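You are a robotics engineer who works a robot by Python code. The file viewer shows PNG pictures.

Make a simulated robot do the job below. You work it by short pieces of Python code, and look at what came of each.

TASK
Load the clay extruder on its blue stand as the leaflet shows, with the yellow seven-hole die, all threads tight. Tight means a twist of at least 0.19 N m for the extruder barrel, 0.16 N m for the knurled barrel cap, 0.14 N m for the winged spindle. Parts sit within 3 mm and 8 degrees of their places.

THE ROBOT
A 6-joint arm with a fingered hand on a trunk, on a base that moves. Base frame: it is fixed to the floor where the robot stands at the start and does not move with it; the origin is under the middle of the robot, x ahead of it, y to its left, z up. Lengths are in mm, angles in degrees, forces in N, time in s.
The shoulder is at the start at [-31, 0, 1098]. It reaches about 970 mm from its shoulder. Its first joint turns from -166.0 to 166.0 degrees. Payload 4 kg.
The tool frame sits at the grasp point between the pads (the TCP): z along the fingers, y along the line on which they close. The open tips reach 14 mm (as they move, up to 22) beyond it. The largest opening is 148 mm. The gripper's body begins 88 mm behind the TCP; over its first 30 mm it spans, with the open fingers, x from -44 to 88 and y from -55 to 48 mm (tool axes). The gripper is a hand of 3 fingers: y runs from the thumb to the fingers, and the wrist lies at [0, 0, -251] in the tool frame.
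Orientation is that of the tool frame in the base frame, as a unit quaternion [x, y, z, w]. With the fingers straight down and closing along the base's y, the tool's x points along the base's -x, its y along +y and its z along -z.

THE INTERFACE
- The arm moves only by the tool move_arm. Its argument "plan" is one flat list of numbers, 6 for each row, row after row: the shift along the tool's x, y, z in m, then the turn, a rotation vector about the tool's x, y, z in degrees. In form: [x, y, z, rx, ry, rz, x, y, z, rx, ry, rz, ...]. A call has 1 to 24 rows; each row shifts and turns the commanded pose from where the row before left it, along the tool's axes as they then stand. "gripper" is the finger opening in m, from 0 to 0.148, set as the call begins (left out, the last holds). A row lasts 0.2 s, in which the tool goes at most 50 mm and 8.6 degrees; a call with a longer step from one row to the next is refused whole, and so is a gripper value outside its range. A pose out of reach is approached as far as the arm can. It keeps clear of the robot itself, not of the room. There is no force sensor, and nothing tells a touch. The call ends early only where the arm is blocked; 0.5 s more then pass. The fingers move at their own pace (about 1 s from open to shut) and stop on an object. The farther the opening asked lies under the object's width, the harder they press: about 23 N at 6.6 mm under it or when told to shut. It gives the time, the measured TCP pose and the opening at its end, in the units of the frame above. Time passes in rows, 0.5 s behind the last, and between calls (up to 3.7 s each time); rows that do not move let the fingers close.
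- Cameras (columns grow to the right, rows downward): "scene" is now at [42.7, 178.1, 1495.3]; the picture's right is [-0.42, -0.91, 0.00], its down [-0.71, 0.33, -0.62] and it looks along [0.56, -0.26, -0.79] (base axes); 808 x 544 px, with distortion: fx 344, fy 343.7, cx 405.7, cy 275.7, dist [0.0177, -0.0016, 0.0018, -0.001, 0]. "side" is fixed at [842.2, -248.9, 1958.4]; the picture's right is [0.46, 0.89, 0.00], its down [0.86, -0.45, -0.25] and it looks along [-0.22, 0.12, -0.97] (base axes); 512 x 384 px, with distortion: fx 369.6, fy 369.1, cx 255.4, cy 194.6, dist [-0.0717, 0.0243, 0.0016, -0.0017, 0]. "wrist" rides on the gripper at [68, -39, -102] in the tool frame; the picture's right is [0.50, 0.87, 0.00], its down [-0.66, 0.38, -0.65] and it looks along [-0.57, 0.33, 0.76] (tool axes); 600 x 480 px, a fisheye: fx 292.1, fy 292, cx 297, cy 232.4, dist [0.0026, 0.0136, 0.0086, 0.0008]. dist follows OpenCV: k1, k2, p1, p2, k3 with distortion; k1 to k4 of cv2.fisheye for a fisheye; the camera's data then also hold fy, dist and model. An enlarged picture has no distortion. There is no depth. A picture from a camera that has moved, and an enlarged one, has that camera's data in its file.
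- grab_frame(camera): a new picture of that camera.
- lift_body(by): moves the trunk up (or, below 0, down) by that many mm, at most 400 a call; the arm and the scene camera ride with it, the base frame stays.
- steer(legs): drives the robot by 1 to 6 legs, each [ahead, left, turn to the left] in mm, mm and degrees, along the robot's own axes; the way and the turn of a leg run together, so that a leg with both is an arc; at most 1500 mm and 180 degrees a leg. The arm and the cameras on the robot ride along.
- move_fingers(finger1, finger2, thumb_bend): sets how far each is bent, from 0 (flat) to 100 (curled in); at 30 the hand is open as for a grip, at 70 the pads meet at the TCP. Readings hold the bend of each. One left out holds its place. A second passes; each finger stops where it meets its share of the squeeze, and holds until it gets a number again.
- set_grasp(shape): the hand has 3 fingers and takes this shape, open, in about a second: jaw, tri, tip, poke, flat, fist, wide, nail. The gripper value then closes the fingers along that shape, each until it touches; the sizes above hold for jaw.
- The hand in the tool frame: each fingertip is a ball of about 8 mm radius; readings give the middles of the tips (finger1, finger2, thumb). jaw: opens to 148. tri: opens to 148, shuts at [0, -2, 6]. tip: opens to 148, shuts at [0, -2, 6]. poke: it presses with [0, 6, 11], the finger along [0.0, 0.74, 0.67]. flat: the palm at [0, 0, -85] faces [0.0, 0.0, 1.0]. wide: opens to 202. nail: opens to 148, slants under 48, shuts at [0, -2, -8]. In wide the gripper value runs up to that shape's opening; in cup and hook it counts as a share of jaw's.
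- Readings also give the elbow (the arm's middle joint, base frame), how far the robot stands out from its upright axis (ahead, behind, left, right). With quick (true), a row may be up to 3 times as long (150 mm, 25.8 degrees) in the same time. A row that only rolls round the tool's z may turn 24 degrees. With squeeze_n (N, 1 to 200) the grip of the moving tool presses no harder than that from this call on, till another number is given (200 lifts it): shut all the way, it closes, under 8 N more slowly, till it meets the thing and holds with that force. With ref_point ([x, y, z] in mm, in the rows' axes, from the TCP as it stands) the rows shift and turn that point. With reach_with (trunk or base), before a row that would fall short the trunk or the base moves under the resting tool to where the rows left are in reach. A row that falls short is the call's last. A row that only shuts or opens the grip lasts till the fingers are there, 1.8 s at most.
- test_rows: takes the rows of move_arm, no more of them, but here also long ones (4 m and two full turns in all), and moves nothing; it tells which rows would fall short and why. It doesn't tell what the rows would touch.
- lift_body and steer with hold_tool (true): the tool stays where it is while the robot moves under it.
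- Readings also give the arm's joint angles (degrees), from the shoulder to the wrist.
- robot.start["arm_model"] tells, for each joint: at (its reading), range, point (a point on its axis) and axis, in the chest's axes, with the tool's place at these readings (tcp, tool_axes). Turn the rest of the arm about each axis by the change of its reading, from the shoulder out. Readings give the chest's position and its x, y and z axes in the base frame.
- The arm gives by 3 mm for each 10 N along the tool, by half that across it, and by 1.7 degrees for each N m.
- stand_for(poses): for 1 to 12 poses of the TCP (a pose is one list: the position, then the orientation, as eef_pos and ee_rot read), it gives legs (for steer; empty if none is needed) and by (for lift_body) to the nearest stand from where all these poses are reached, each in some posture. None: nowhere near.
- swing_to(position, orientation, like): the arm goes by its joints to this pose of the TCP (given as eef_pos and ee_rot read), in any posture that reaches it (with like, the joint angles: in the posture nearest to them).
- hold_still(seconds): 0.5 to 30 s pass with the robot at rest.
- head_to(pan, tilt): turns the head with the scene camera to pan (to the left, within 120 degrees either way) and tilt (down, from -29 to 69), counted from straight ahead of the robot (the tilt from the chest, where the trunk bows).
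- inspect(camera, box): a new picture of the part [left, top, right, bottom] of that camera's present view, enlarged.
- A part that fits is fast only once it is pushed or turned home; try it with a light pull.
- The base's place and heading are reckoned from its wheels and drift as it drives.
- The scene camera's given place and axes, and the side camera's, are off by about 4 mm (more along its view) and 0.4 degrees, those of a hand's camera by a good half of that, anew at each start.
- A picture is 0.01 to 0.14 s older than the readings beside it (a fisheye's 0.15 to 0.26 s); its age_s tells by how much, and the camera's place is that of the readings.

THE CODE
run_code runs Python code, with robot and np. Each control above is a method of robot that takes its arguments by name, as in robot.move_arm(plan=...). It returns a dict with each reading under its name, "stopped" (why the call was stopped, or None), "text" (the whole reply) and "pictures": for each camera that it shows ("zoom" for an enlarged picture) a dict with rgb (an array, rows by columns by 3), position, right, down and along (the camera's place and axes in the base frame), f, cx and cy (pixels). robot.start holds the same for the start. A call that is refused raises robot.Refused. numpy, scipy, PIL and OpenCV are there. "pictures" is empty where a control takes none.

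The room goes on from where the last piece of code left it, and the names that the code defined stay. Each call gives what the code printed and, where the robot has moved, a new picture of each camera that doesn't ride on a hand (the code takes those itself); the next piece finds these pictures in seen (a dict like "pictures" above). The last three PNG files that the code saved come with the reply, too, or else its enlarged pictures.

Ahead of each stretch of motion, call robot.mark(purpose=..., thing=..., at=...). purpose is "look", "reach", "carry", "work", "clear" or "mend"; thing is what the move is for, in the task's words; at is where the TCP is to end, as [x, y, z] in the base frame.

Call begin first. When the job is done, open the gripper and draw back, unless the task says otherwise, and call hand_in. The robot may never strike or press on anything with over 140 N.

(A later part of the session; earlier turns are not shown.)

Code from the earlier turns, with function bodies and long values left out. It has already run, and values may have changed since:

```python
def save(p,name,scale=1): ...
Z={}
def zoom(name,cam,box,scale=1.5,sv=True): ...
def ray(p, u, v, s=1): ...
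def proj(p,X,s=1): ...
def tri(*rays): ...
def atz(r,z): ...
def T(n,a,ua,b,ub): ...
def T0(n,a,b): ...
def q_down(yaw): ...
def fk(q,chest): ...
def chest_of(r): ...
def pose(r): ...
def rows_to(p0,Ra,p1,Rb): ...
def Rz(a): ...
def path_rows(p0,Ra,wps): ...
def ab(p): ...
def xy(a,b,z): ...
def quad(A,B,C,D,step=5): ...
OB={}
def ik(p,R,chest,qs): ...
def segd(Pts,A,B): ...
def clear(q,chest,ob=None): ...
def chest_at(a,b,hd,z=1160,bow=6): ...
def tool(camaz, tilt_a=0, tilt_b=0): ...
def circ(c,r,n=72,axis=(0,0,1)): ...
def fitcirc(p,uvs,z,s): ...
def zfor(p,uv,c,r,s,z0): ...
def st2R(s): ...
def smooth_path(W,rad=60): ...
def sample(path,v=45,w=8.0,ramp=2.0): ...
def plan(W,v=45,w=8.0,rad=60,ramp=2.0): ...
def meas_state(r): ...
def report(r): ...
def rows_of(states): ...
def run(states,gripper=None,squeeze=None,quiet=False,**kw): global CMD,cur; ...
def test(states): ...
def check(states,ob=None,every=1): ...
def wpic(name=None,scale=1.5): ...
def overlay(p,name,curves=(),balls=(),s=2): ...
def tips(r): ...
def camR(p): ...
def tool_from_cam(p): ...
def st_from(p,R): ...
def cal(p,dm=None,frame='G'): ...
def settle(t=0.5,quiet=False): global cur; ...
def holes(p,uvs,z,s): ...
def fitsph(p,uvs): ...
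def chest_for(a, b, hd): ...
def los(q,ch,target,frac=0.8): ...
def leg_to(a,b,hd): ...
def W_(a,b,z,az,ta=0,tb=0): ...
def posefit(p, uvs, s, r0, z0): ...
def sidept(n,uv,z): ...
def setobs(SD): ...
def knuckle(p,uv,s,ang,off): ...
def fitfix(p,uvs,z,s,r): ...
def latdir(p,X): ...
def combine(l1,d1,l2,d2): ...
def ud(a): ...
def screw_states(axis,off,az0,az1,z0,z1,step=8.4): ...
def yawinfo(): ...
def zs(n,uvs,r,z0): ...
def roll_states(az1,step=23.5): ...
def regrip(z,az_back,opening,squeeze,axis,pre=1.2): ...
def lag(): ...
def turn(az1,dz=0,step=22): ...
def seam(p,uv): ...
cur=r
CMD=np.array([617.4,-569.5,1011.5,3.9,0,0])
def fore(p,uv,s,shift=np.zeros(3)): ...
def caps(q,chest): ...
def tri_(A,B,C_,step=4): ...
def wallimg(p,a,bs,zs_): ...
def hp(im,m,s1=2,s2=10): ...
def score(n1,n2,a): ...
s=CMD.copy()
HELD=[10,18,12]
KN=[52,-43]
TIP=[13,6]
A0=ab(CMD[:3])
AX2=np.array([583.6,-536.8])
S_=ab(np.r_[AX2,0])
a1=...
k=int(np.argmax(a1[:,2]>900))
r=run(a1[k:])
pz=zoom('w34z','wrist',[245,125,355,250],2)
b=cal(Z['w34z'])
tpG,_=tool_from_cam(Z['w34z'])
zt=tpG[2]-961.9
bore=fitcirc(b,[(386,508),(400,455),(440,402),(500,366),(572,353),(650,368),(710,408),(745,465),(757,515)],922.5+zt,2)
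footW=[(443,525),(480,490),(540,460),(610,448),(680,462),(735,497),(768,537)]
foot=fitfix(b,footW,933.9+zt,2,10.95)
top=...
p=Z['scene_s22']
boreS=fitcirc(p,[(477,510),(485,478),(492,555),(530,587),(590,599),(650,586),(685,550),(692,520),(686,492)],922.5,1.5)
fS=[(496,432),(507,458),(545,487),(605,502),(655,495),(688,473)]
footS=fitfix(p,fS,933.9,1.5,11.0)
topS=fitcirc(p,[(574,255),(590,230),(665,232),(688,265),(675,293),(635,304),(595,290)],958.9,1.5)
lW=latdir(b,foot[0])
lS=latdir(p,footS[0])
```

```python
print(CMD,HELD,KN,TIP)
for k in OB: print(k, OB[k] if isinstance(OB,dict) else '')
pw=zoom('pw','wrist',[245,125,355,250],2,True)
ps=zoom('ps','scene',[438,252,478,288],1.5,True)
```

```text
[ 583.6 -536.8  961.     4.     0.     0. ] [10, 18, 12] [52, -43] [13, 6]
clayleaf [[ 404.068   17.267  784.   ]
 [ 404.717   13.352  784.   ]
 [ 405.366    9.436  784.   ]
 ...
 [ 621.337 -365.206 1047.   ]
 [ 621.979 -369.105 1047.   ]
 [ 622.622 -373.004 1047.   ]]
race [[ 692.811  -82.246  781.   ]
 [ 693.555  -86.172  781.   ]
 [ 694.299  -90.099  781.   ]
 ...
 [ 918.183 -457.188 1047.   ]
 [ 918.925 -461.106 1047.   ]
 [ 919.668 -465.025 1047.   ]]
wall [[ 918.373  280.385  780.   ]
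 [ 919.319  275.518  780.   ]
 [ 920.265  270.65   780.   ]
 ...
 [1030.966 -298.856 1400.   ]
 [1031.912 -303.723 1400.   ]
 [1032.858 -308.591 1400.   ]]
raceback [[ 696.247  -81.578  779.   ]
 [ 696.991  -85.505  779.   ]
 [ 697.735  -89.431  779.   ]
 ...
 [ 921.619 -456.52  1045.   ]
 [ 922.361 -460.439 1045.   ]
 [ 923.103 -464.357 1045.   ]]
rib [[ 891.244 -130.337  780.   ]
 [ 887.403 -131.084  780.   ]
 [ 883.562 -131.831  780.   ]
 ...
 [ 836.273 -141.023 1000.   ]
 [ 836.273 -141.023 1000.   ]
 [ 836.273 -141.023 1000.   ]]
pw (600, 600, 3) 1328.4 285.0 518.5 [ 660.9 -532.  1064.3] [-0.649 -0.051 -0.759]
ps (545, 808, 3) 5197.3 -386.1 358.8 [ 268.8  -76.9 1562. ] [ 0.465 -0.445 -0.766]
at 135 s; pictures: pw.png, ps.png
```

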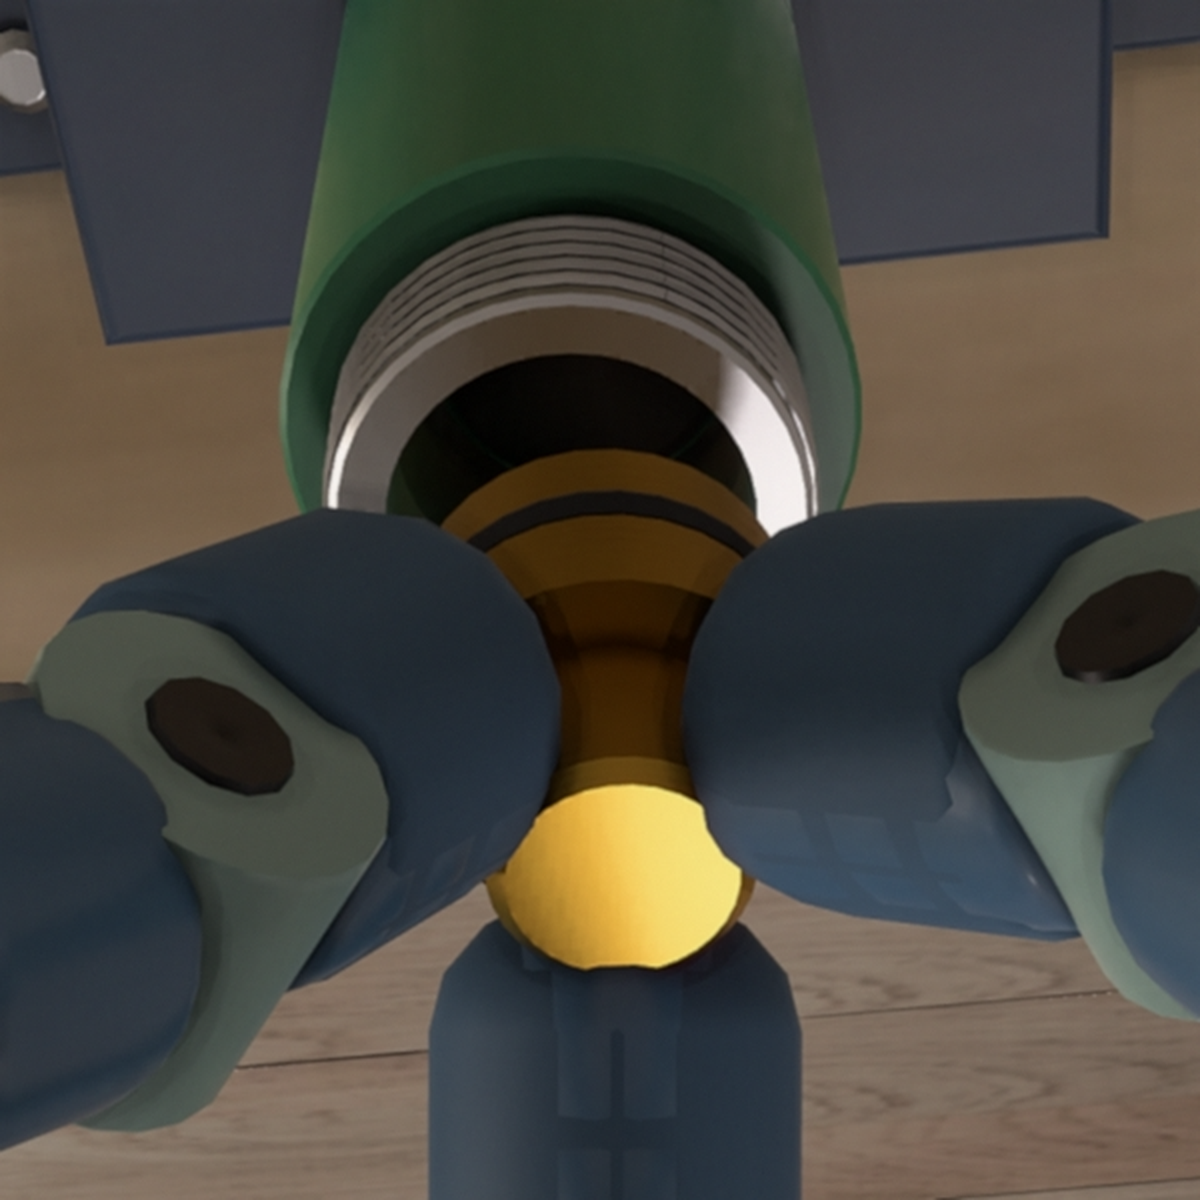

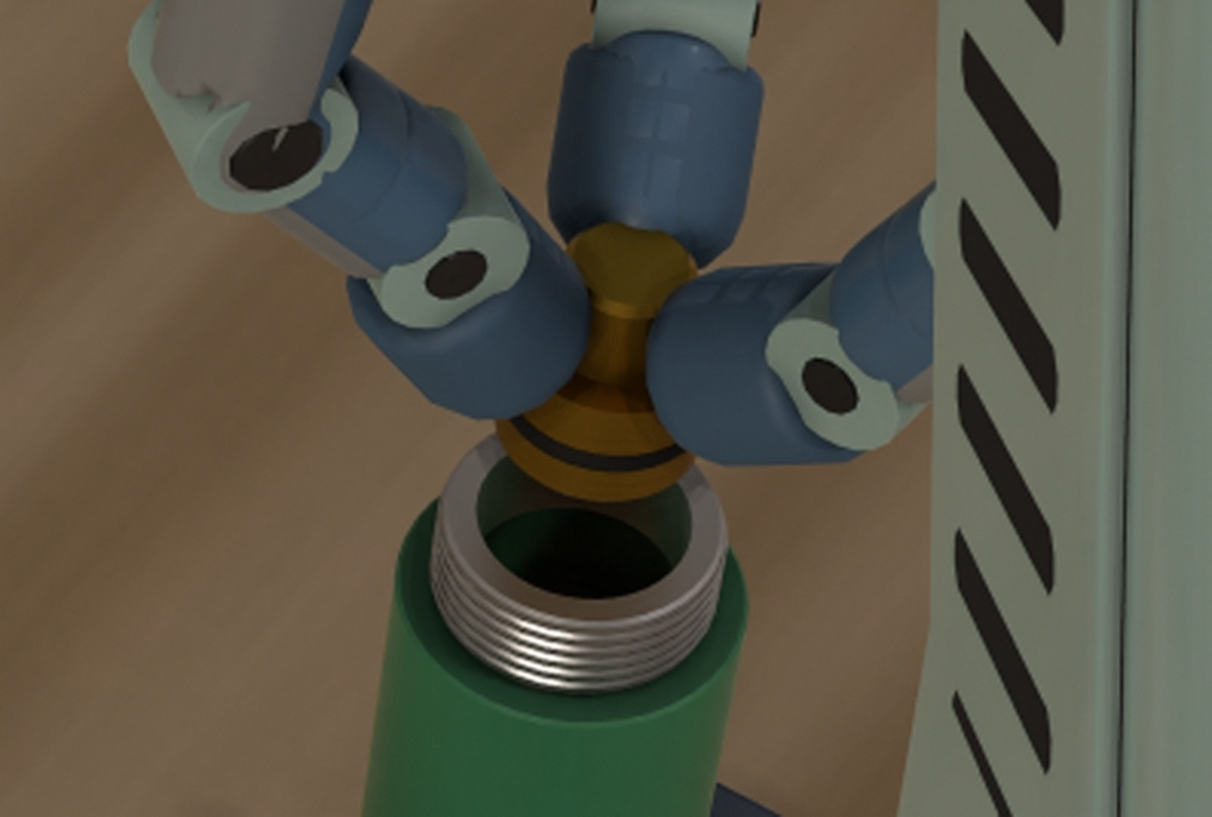

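```python
robot.mark(purpose='carry',thing='piston',at=[582.2,-534.6,938])
run([[582.7,-535.3,958.5,4,0,0.7],[582.2,-534.6,955,4,0,1.3],[582.2,-534.6,952.5,4,0,1.3]])
settle()
pw=zoom('pw','wrist',[245,125,355,250],2,True)
ps=zoom('ps','scene',[438,252,478,288],1.5,True)
```

```text
t 135.9 stop None | meas [ 583.1   -535.8    955.3      4.234    0.091    1.338] | meas-cmd [ 0.9   -1.2    2.8    0.234  0.091  0.038] | gap 10.2 | q [56.5, 25.9, 0.0, 118.4, 5.9, 32.2, 65.6]
t 136.4 stop None | meas [ 583.1   -535.7    955.4      4.234    0.091    1.338] | meas-cmd [ 0.9   -1.1    2.9    0.234  0.091  0.038] | gap 10.2 | q [56.5, 25.9, 0.0, 118.4, 5.9, 32.2, 65.6]
pw (600, 600, 3) 1328.4 285.0 518.5 [ 659.  -527.3 1056.5] [-0.649 -0.065 -0.758]
ps (545, 808, 3) 5197.3 -386.1 358.8 [ 268.8  -76.9 1562. ] [ 0.465 -0.445 -0.766]
at 136 s; pictures: scene, side, pw.png, ps.png
```

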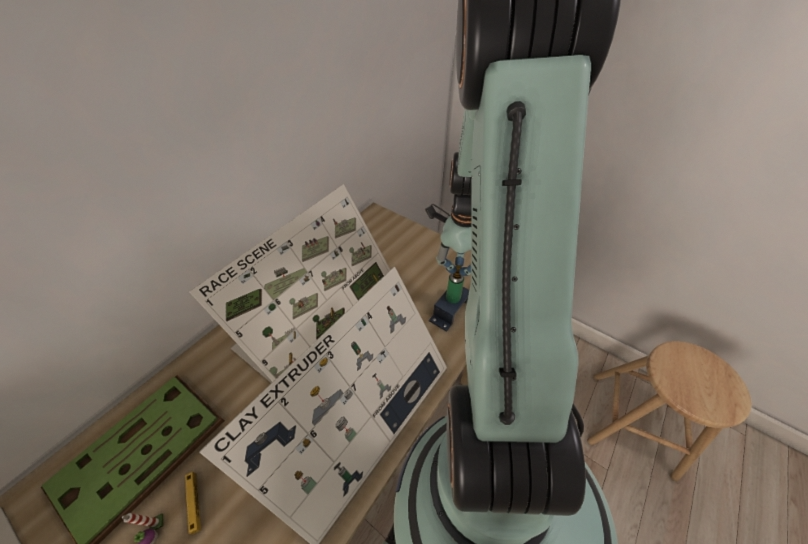

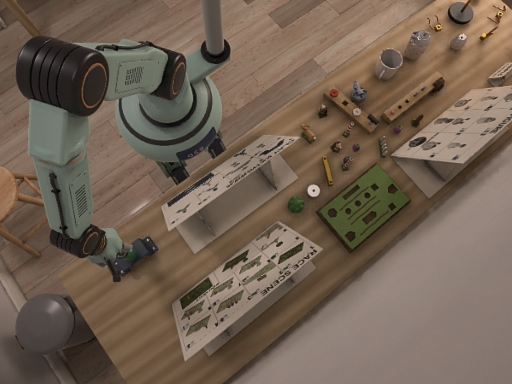

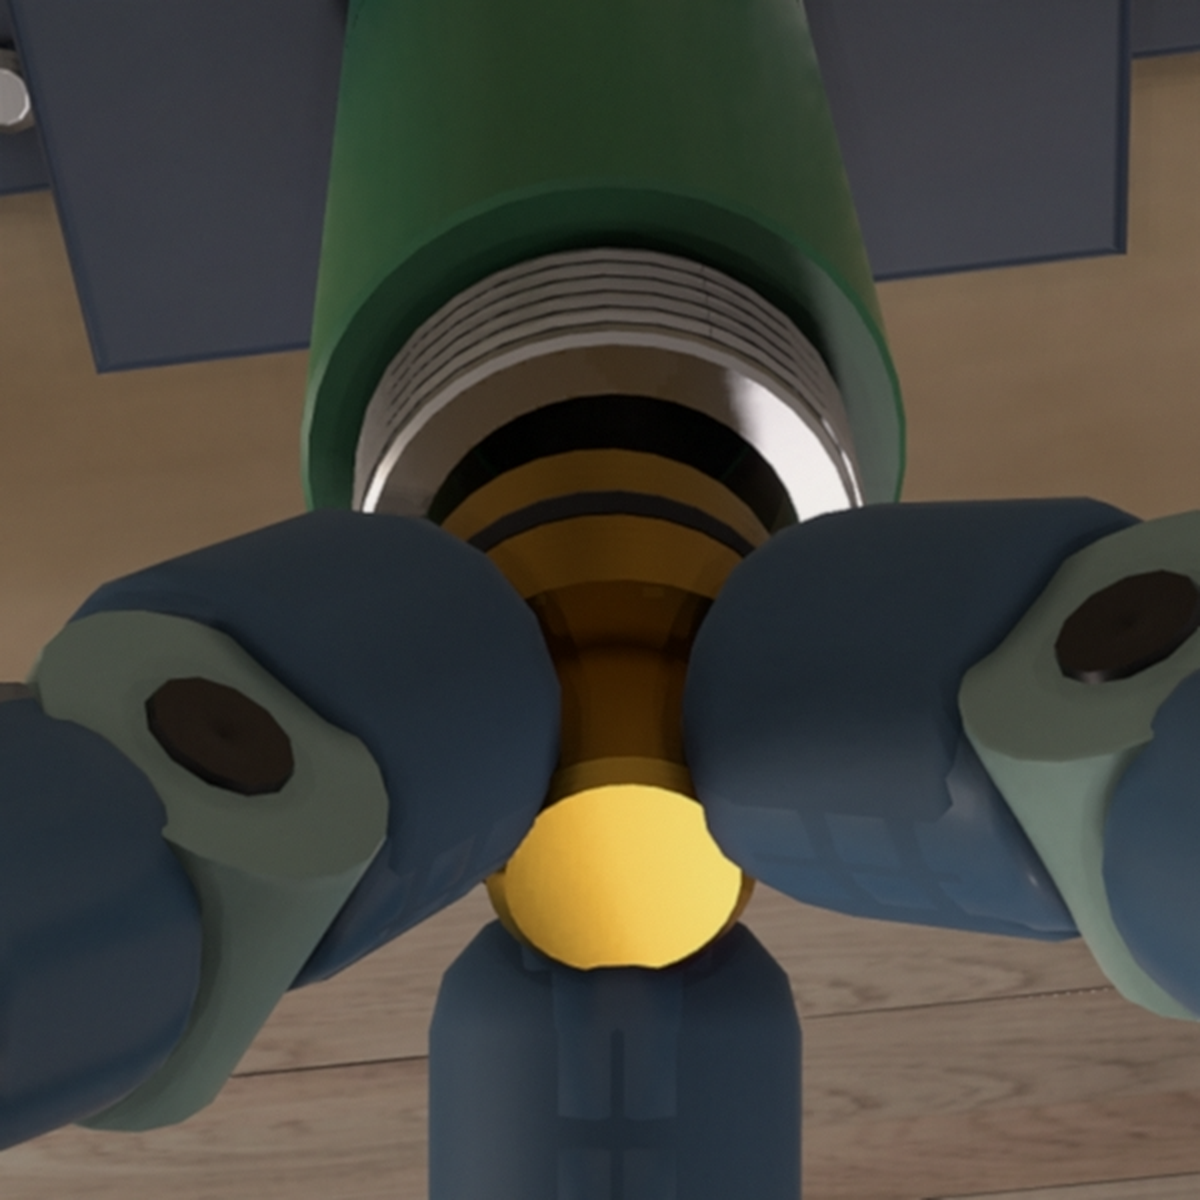

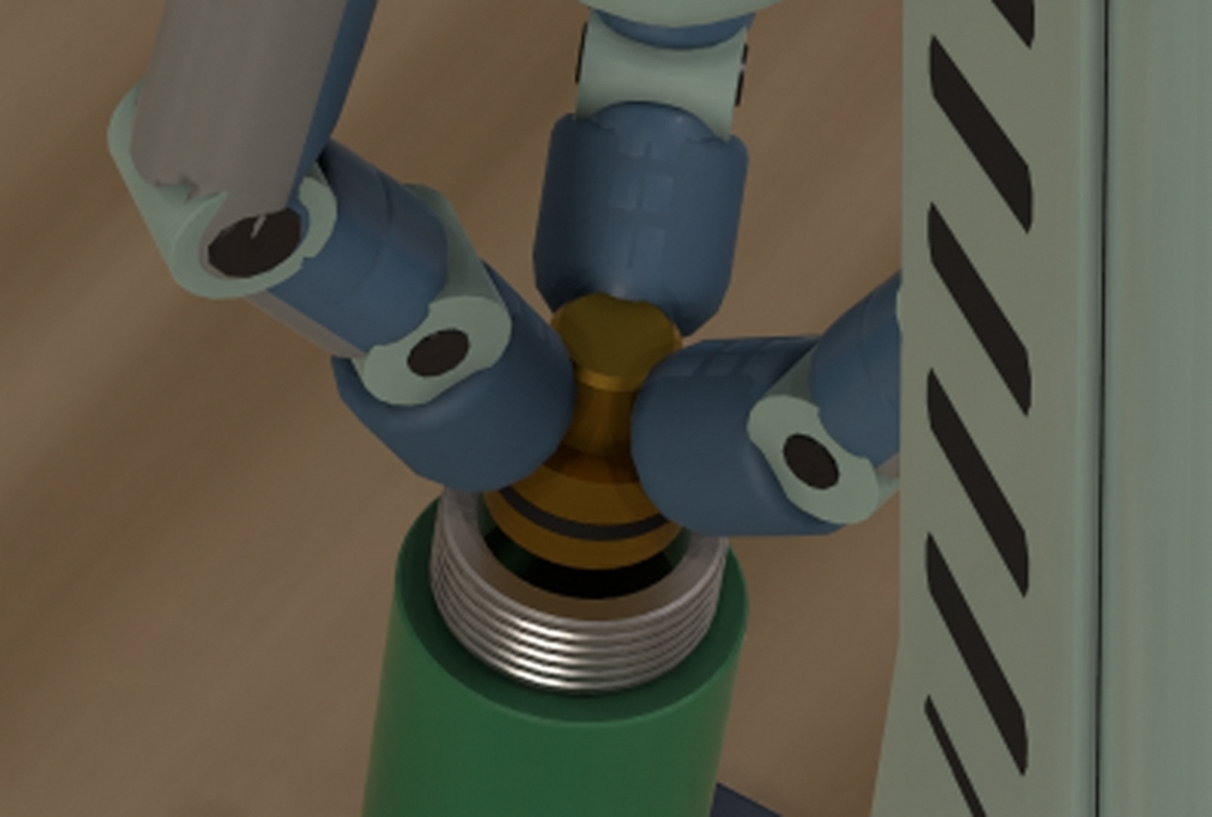

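```python
p=cal(pw)
tpG,tRG=tool_from_cam(pw); print(tpG, st_from(tpG,tRG))
boreUV=[(428,518),(450,472),(490,430),(545,402),(610,394),(680,403),(740,437),(780,482),(800,520)]
bw=fitcirc(p,boreUV,922.5,2); print(bw)
for zf in (925.5,926.5,927.5):
    fw=fitcirc(p,footW,zf,2); 
    fS2=[(485,497),(497,528),(530,556),(590,570),(645,558),(683,530)]
    fs=fitfix(ps,fS2,zf,1.5,11.0)
    bs_=fitfix(ps,[(478,525),(497,565),(540,591),(590,599),(640,589),(675,563),(690,535)],922.5,1.5,11.45)
    dW=fitfix(p,boreUV,922.5,2,11.45)[0]-fitfix(p,footW,zf,2,11.0)[0]; dS=bs_[0]-fs[0]
    print(zf,fw,dW,dS,combine(latdir(p,bw[0]),dW,latdir(ps,bs_[0]),dS))
```

```text
[ 581.165 -535.347  954.231] [ 581.165 -535.347  954.231    4.239   -0.064    1.291]
(array([ 581.672, -536.976,   11.278]), np.float64(0.15744166375399615))
925.5 (array([ 580.164, -536.418,   10.865]), np.float64(0.07858147779490032)) [ 1.452 -0.563] [-0.629  0.864] [ 0.406 -0.711]
926.5 (array([ 580.777, -536.337,   10.784]), np.float64(0.07799342812730359)) [ 0.937 -0.642] [-0.162  0.154] [ 0.41  -0.716]
927.5 (array([ 581.391, -536.257,   10.703]), np.float64(0.07740537844270001)) [ 0.423 -0.72 ] [ 0.305 -0.556] [ 0.413 -0.722]
at 136 s; pictures: none, as the robot has not moved
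```

```python
run([[582.6,-535.4,951,4,0,1.3],[582.6,-535.4,948.5,4,0,1.3],[582.6,-535.4,946,4,0,1.3],[582.6,-535.4,944,4,0,1.3]])
pw=zoom('pw','wrist',[245,125,355,250],2,True)
ps=zoom('ps','scene',[438,252,478,288],1.5,True)
```

```text
t 137.7 stop None | meas [ 582.6   -536.7    944.6      4.234   -0.106    1.175] | meas-cmd [ 0.    -1.3    0.6    0.234 -0.106 -0.125] | gap 9.6 | q [56.5, 27.2, 0.0, 118.3, 6.1, 31.0, 65.3]
pw (600, 600, 3) 1328.4 285.0 518.5 [ 658.1 -529.  1047. ] [-0.65  -0.066 -0.757]
ps (545, 808, 3) 5197.3 -386.1 358.8 [ 268.8  -76.8 1561.9] [ 0.465 -0.445 -0.766]
at 138 s; pictures: scene, side, pw.png, ps.png
```

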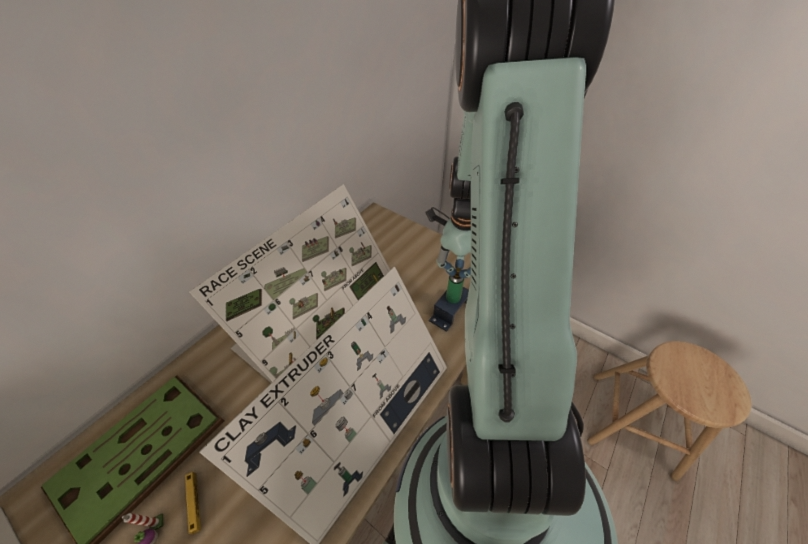

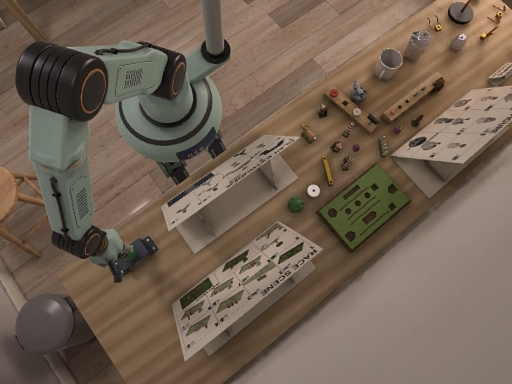

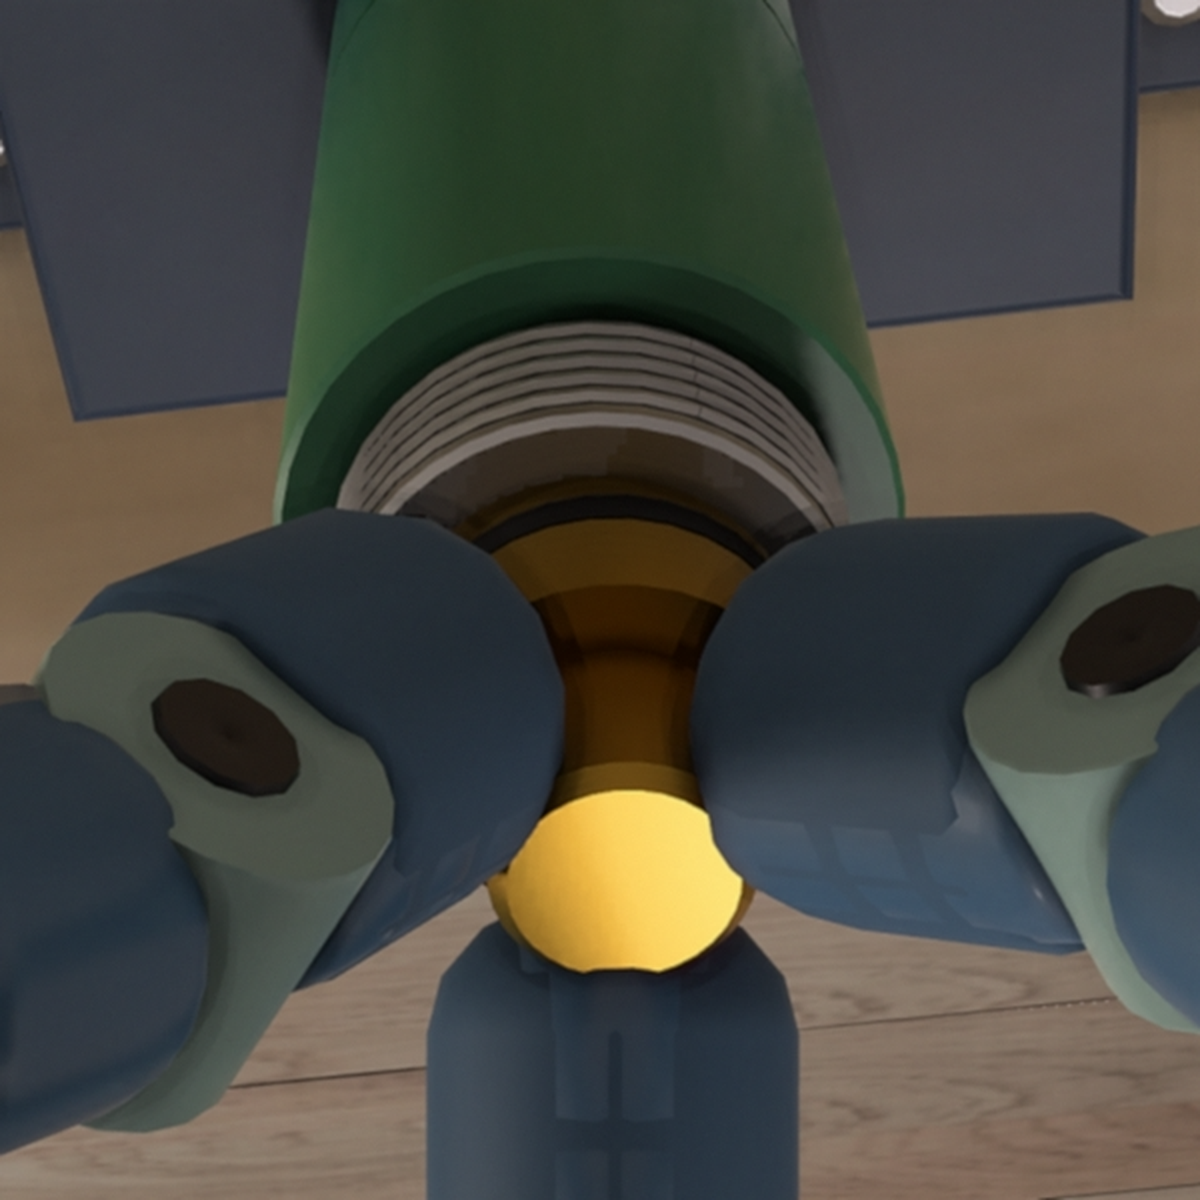

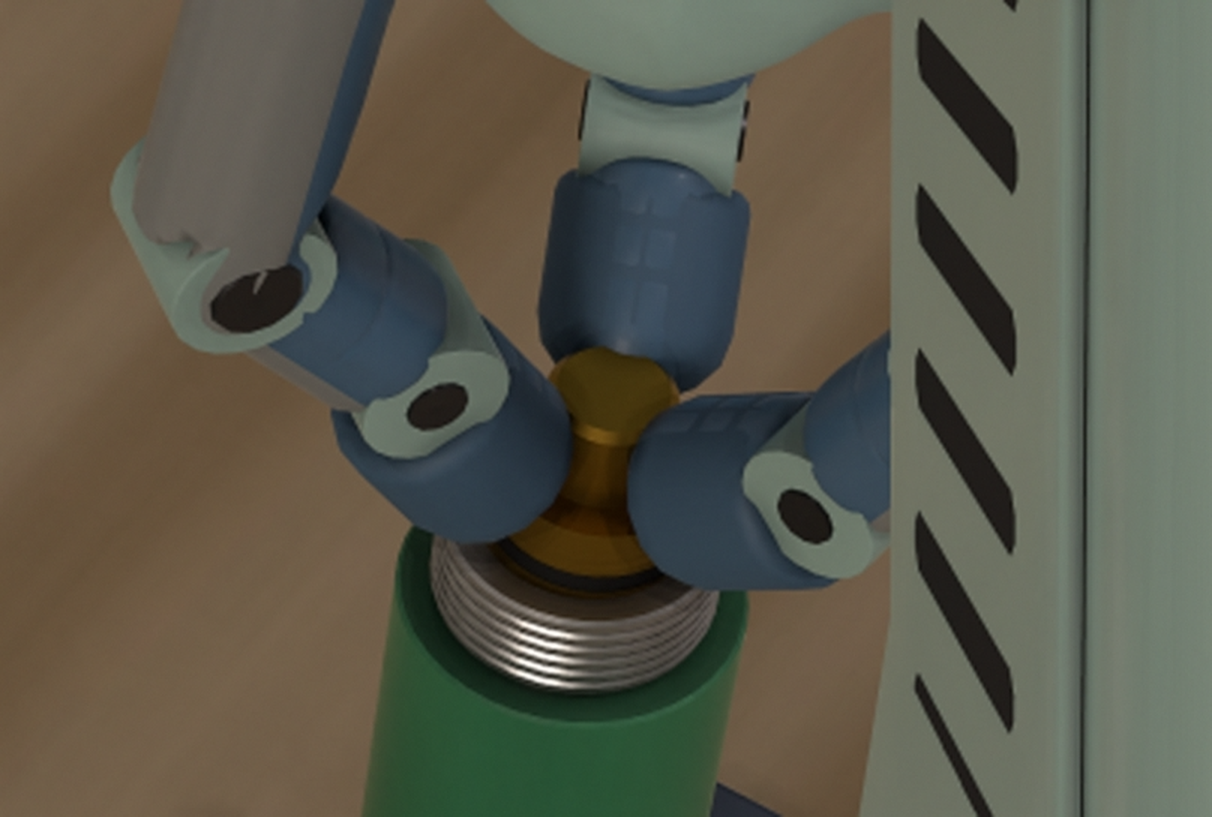

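```python
run([[582.6,-535.1,941.5,4,0,1.3],[582.6,-535.0,939,4,0,1.3],[582.6,-535.0,937,4,0,1.3]])
pw=zoom('pw','wrist',[245,125,355,250],2,True)
ps=zoom('ps','scene',[438,252,478,288],1.5,True)
```

```text
t 138.8 stop None | meas [ 583.4   -535.8    937.4      4.458    0.147    1.188] | meas-cmd [ 0.8   -0.8    0.4    0.458  0.147 -0.112] | gap 10.8 | q [56.3, 28.0, 0.0, 118.5, 6.2, 30.0, 65.4]
pw (600, 600, 3) 1328.4 285.0 518.5 [ 659.1 -528.6 1039.9] [-0.649 -0.066 -0.758]
ps (545, 808, 3) 5197.3 -386.1 358.8 [ 268.7  -76.9 1562. ] [ 0.465 -0.445 -0.766]
at 139 s; pictures: scene, side, pw.png, ps.png
```

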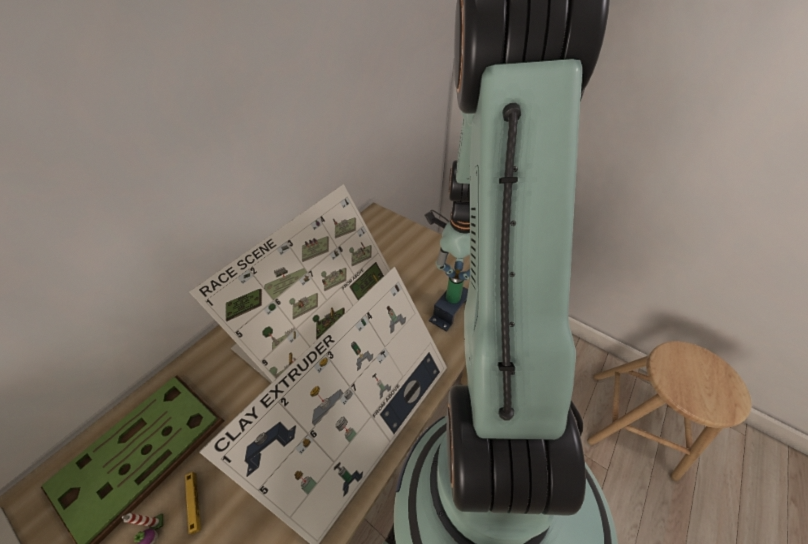

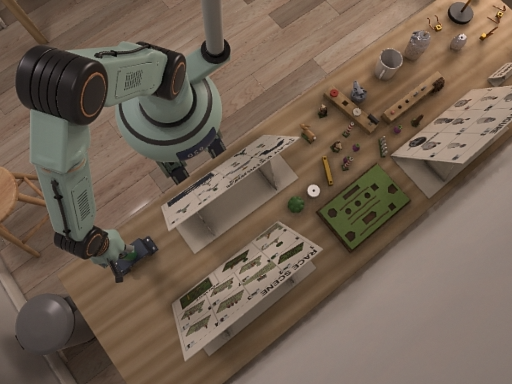

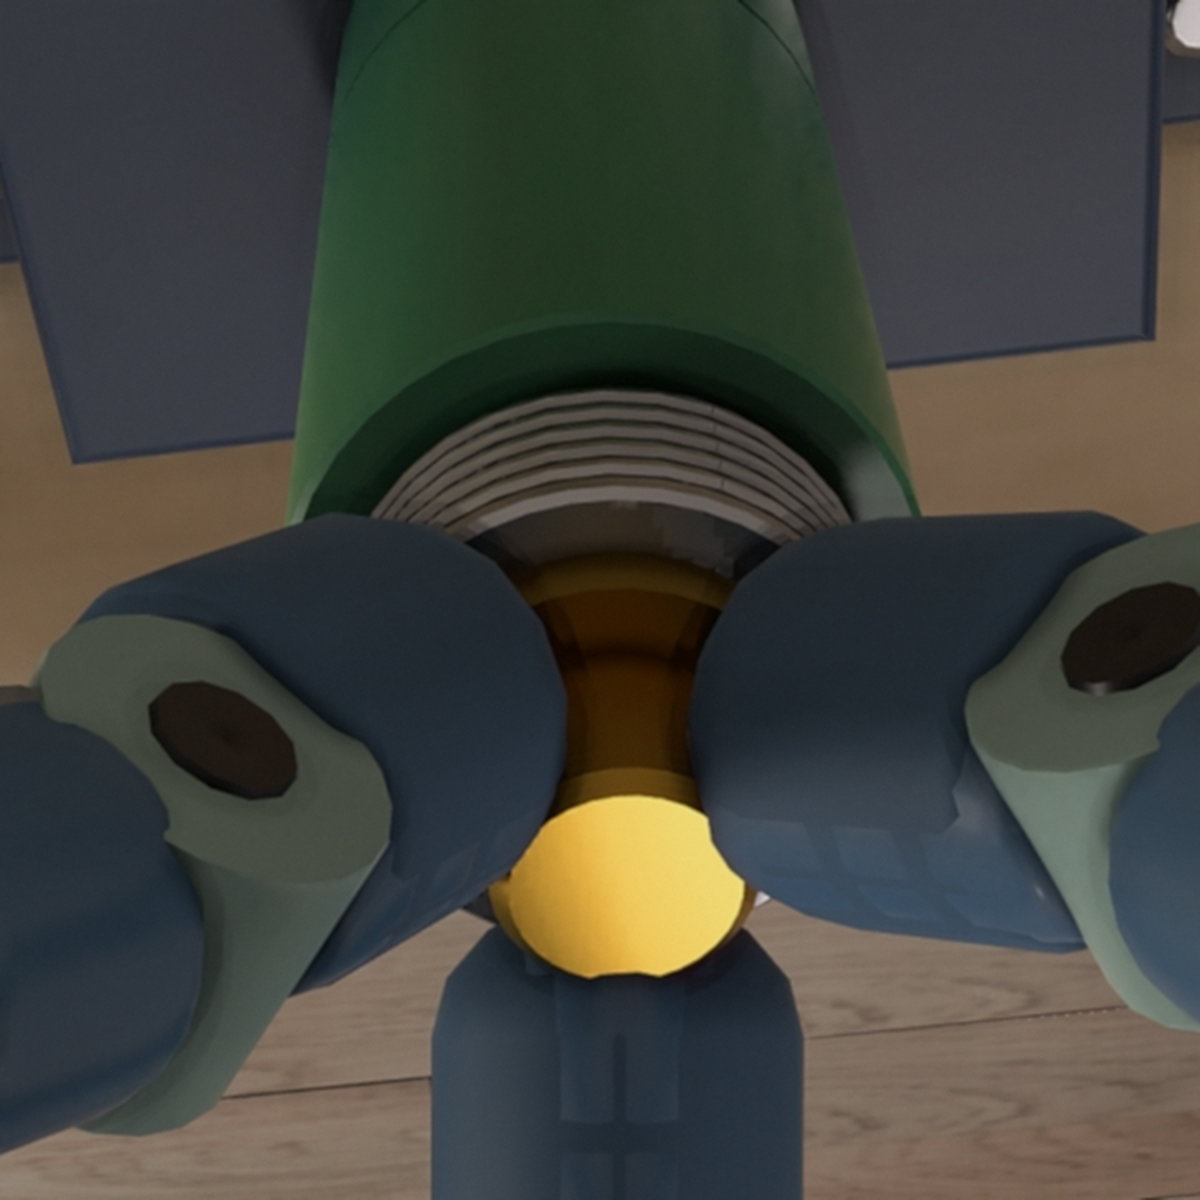

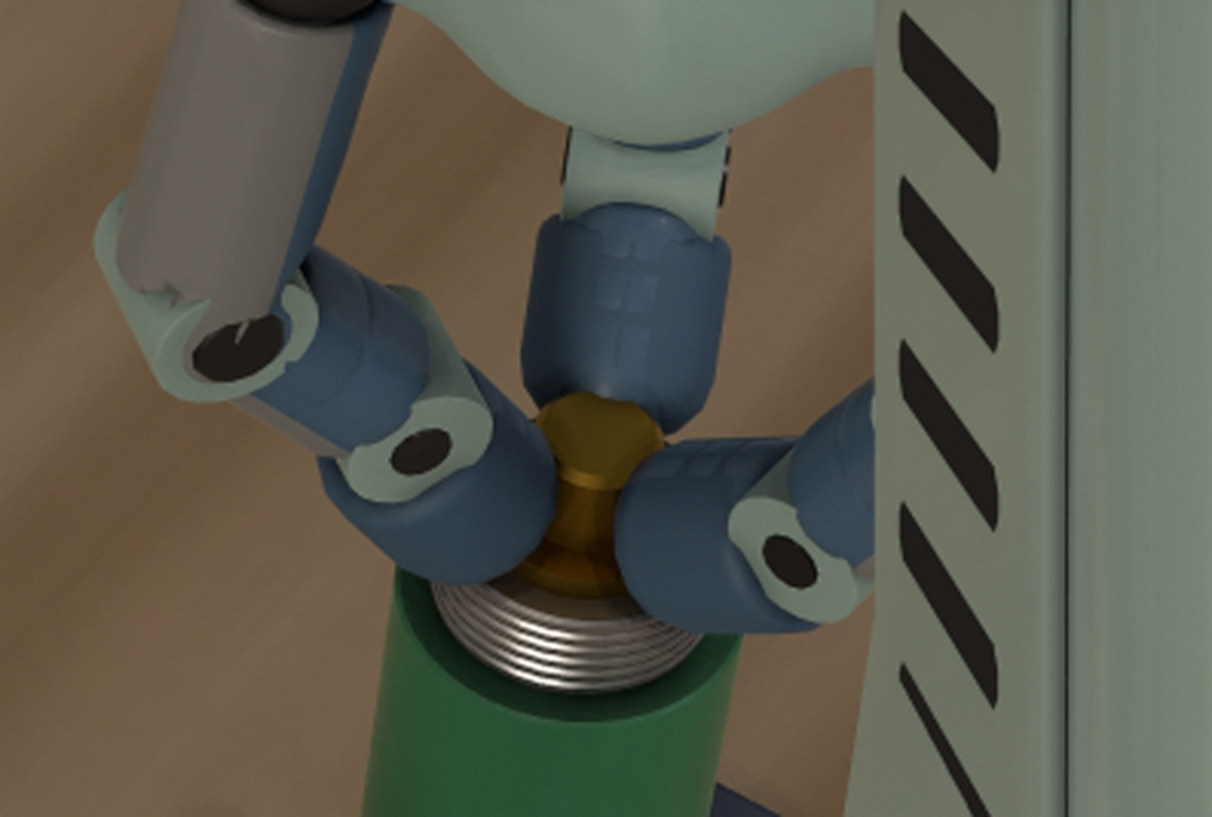

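```python
robot.mark(purpose='clear',thing='piston',at=[582.6,-535,955])
run([[582.6,-535,937.3,4,0,1.3],[582.6,-535,938,4,0,1.2],[582.6,-535,943,4,0,0.8],[582.6,-535,950,4,0,0.3],[582.6,-535,955,4,0,0]],gripper=44)
pw=zoom('pw','wrist',[245,125,355,250],2,True)
ps=zoom('ps','scene',[438,252,478,288],1.5,True)
```

```text
t 141.0 stop None | meas [ 582.3   -534.4    955.8      4.346   -0.21     0.093] | meas-cmd [-0.3    0.6    0.8    0.346 -0.21   0.093] | gap 44.0 | q [57.0, 26.1, 0.0, 117.7, 7.1, 33.7, 64.0]
pw (600, 600, 3) 1328.4 285.0 518.5 [ 659.4 -529.4 1058.3] [-0.65  -0.05  -0.758]
ps (545, 808, 3) 5197.3 -386.1 358.8 [ 268.8  -76.7 1561.9] [ 0.465 -0.445 -0.766]
at 141 s; pictures: scene, side, pw.png, ps.png
```

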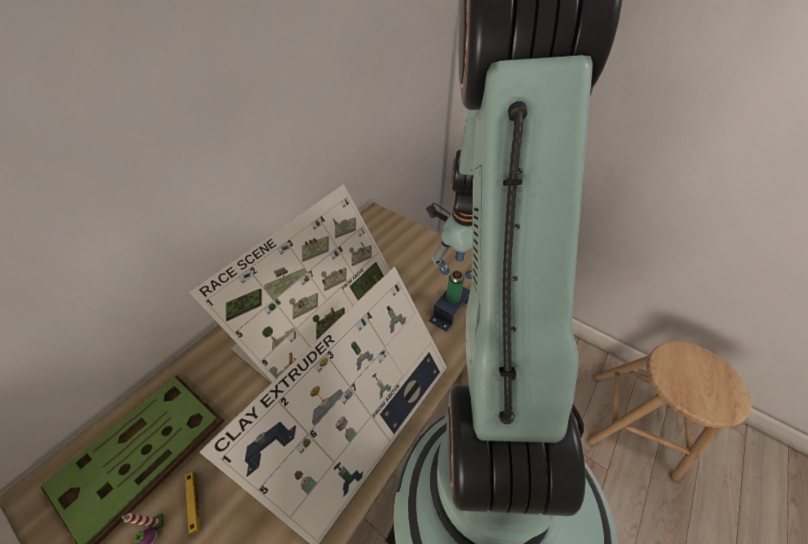

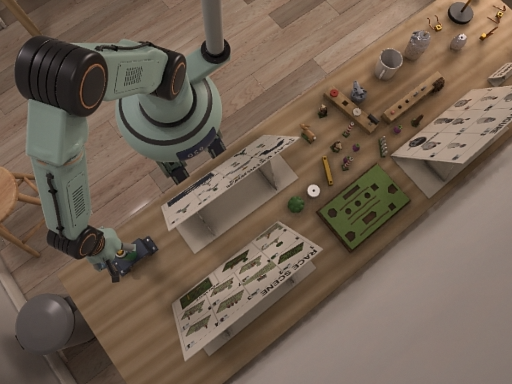

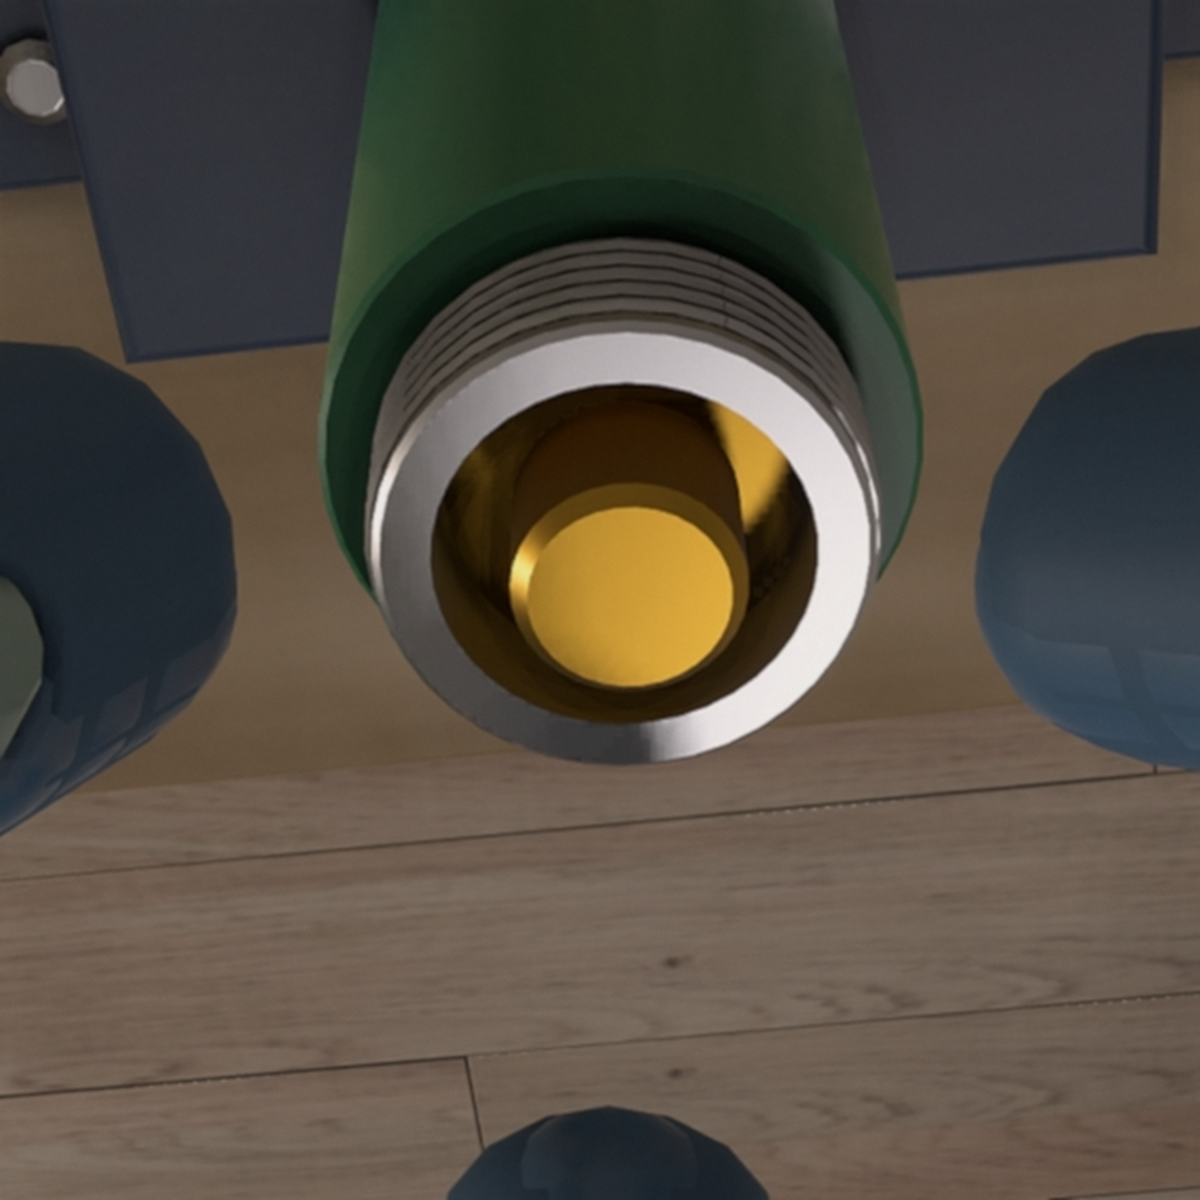

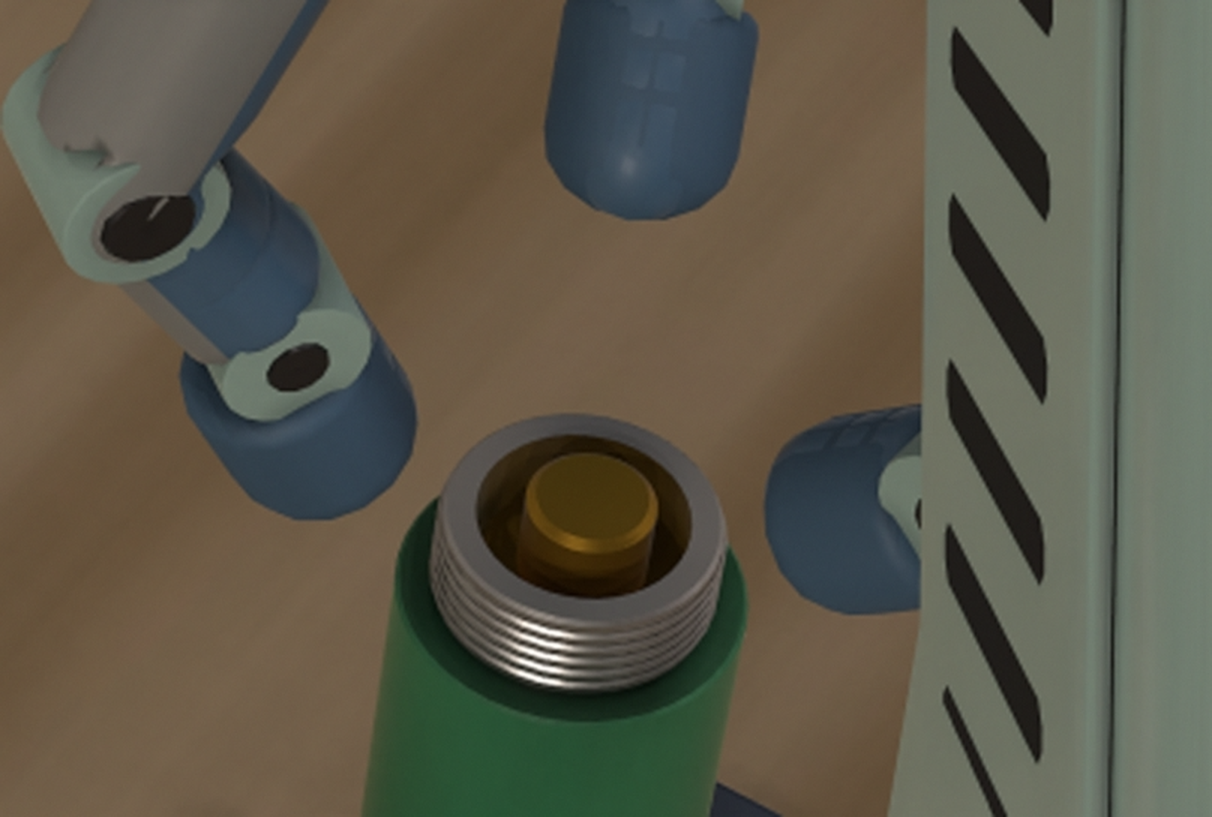

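```python
p=cal(pw)
boreUV=[(432,545),(460,465),(530,405),(625,383),(720,403),(790,465),(818,545),(795,635),(720,700),(625,722),(530,700),(455,630)]
bw=fitcirc(p,boreUV,922.5,2); print(bw)
kn=[(528,595),(560,532),(630,506),(700,532),(733,595),(705,660),(630,687),(560,662)]
for z in (922.5,924,925,926,927): print(z,fitcirc(p,kn,z,2))
knS=[(534,492),(552,463),(592,452),(632,465),(649,495),(632,528),(592,540),(552,527)]
bS=fitcirc(ps,[(478,515),(497,565),(540,591),(590,599),(640,589),(675,563),(691,520),(660,460),(585,435),(510,457)],922.5,1.5);print(bS)
for z in (922.5,924,925,926,927): print(z,fitcirc(ps,knS,z,1.5))
zoom('l5','scene',[270,400,380,510],1.5)
zoom('l7','scene',[325,355,405,450],1.5)
print(Z.keys())
```

```text
(array([ 581.477, -537.328,   11.498]), np.float64(0.1347625636711296))
922.5 (array([ 578.829, -537.871,    6.217]), np.float64(0.10640585806801539))
924 (array([ 579.736, -537.762,    6.149]), np.float64(0.10525312638588424))
925 (array([ 580.341, -537.689,    6.104]), np.float64(0.10448463860420532))
926 (array([ 580.945, -537.616,    6.059]), np.float64(0.10371615082049868))
927 (array([ 581.55 , -537.543,    6.015]), np.float64(0.10294766302752478))
(array([ 573.004, -540.424,   11.538]), np.float64(0.5176580642721174))
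922.5 (array([ 574.336, -543.288,    6.216]), np.float64(0.2397452460700702))
924 (array([ 573.619, -542.193,    6.202]), np.float64(0.23918281584560663))
925 (array([ 573.141, -541.463,    6.192]), np.float64(0.23880786235933193))
926 (array([ 572.664, -540.734,    6.182]), np.float64(0.2384329088774244))
927 (array([ 572.186, -540.004,    6.173]), np.float64(0.23805795539666175))
l5 (545, 808, 3) 1729.8 806.1 -620.6 [ 268.8  -76.7 1561.9] [ 0.465 -0.445 -0.766]
l7 (545, 808, 3) 1990.4 638.4 -457.5 [ 268.8  -76.7 1561.9] [ 0.465 -0.445 -0.766]
dict_keys(['side_stand', 'side_block', 'scene_block', 'side_bar', 'scene_bar', 'side_pis', 'side_clay', 'scene_clay', 'scene_pis', 'side_a', 'side_b', 'side_r', 'scene_l', 'scene_w', 'side_c', 'scene_c', 'side_m', 'scene_pw', 'scene_f', 'scene_die', 'side_die', 'w1', 'w1z', 'scene_stand', 'side_h', 'w1f', 'w2', 'w2z', 'w3z', 'side_h2', 'scene_h2', 'w4z', 'w5z', 'w6z', 'w7z', 'w7b', 'side_r0', 'side_r1', 'scene_stand2', 'scene_blk2', 'w8', 'w8z', 'scene_s3', 'side_s3', 'w9z', 'scene_s4', 'w10z', 'scene_s5', 'w11z', 'scene_s6', 'w12', 'w12z', 'side_b1', 'w13z', 'side_b2', 'w14z', 'w15z', 'scene_s7', 'w15b', 'scene_s8', 'w16b', 'scene_s9', 'w17b', 'scene_s10', 'w18b', 'scene_s11', 'scene_s12', 'scene_s13', 'w19b', 'w20b', 'scene_s14', 'scene_s15', 'scene_s16', 'scene_s17', 'w21b', 'w21c', 'w22c', 'w22b', 'w23', 'w23z', 'w24z', 'w25z', 'scene_s18', 'w26z', 'scene_s19', 'w27z', 'scene_s20', 'w28z', 'side_s20', 'ref_scene_A', 'w29', 'side_r2', 'w29z', 'scene_s21', 'w30', 'w30z', 'side_p1', 'w30p', 'w30w', 'w30x', 'w31', 'w31w', 'w31v', 'w31z', 'side_p2', 'w32z', 'w33z', 'w34z', 'scene_s22', 'pw', 'ps', 'l5', 'l7'])
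at 141 s; pictures: l5.png, l7.png
```

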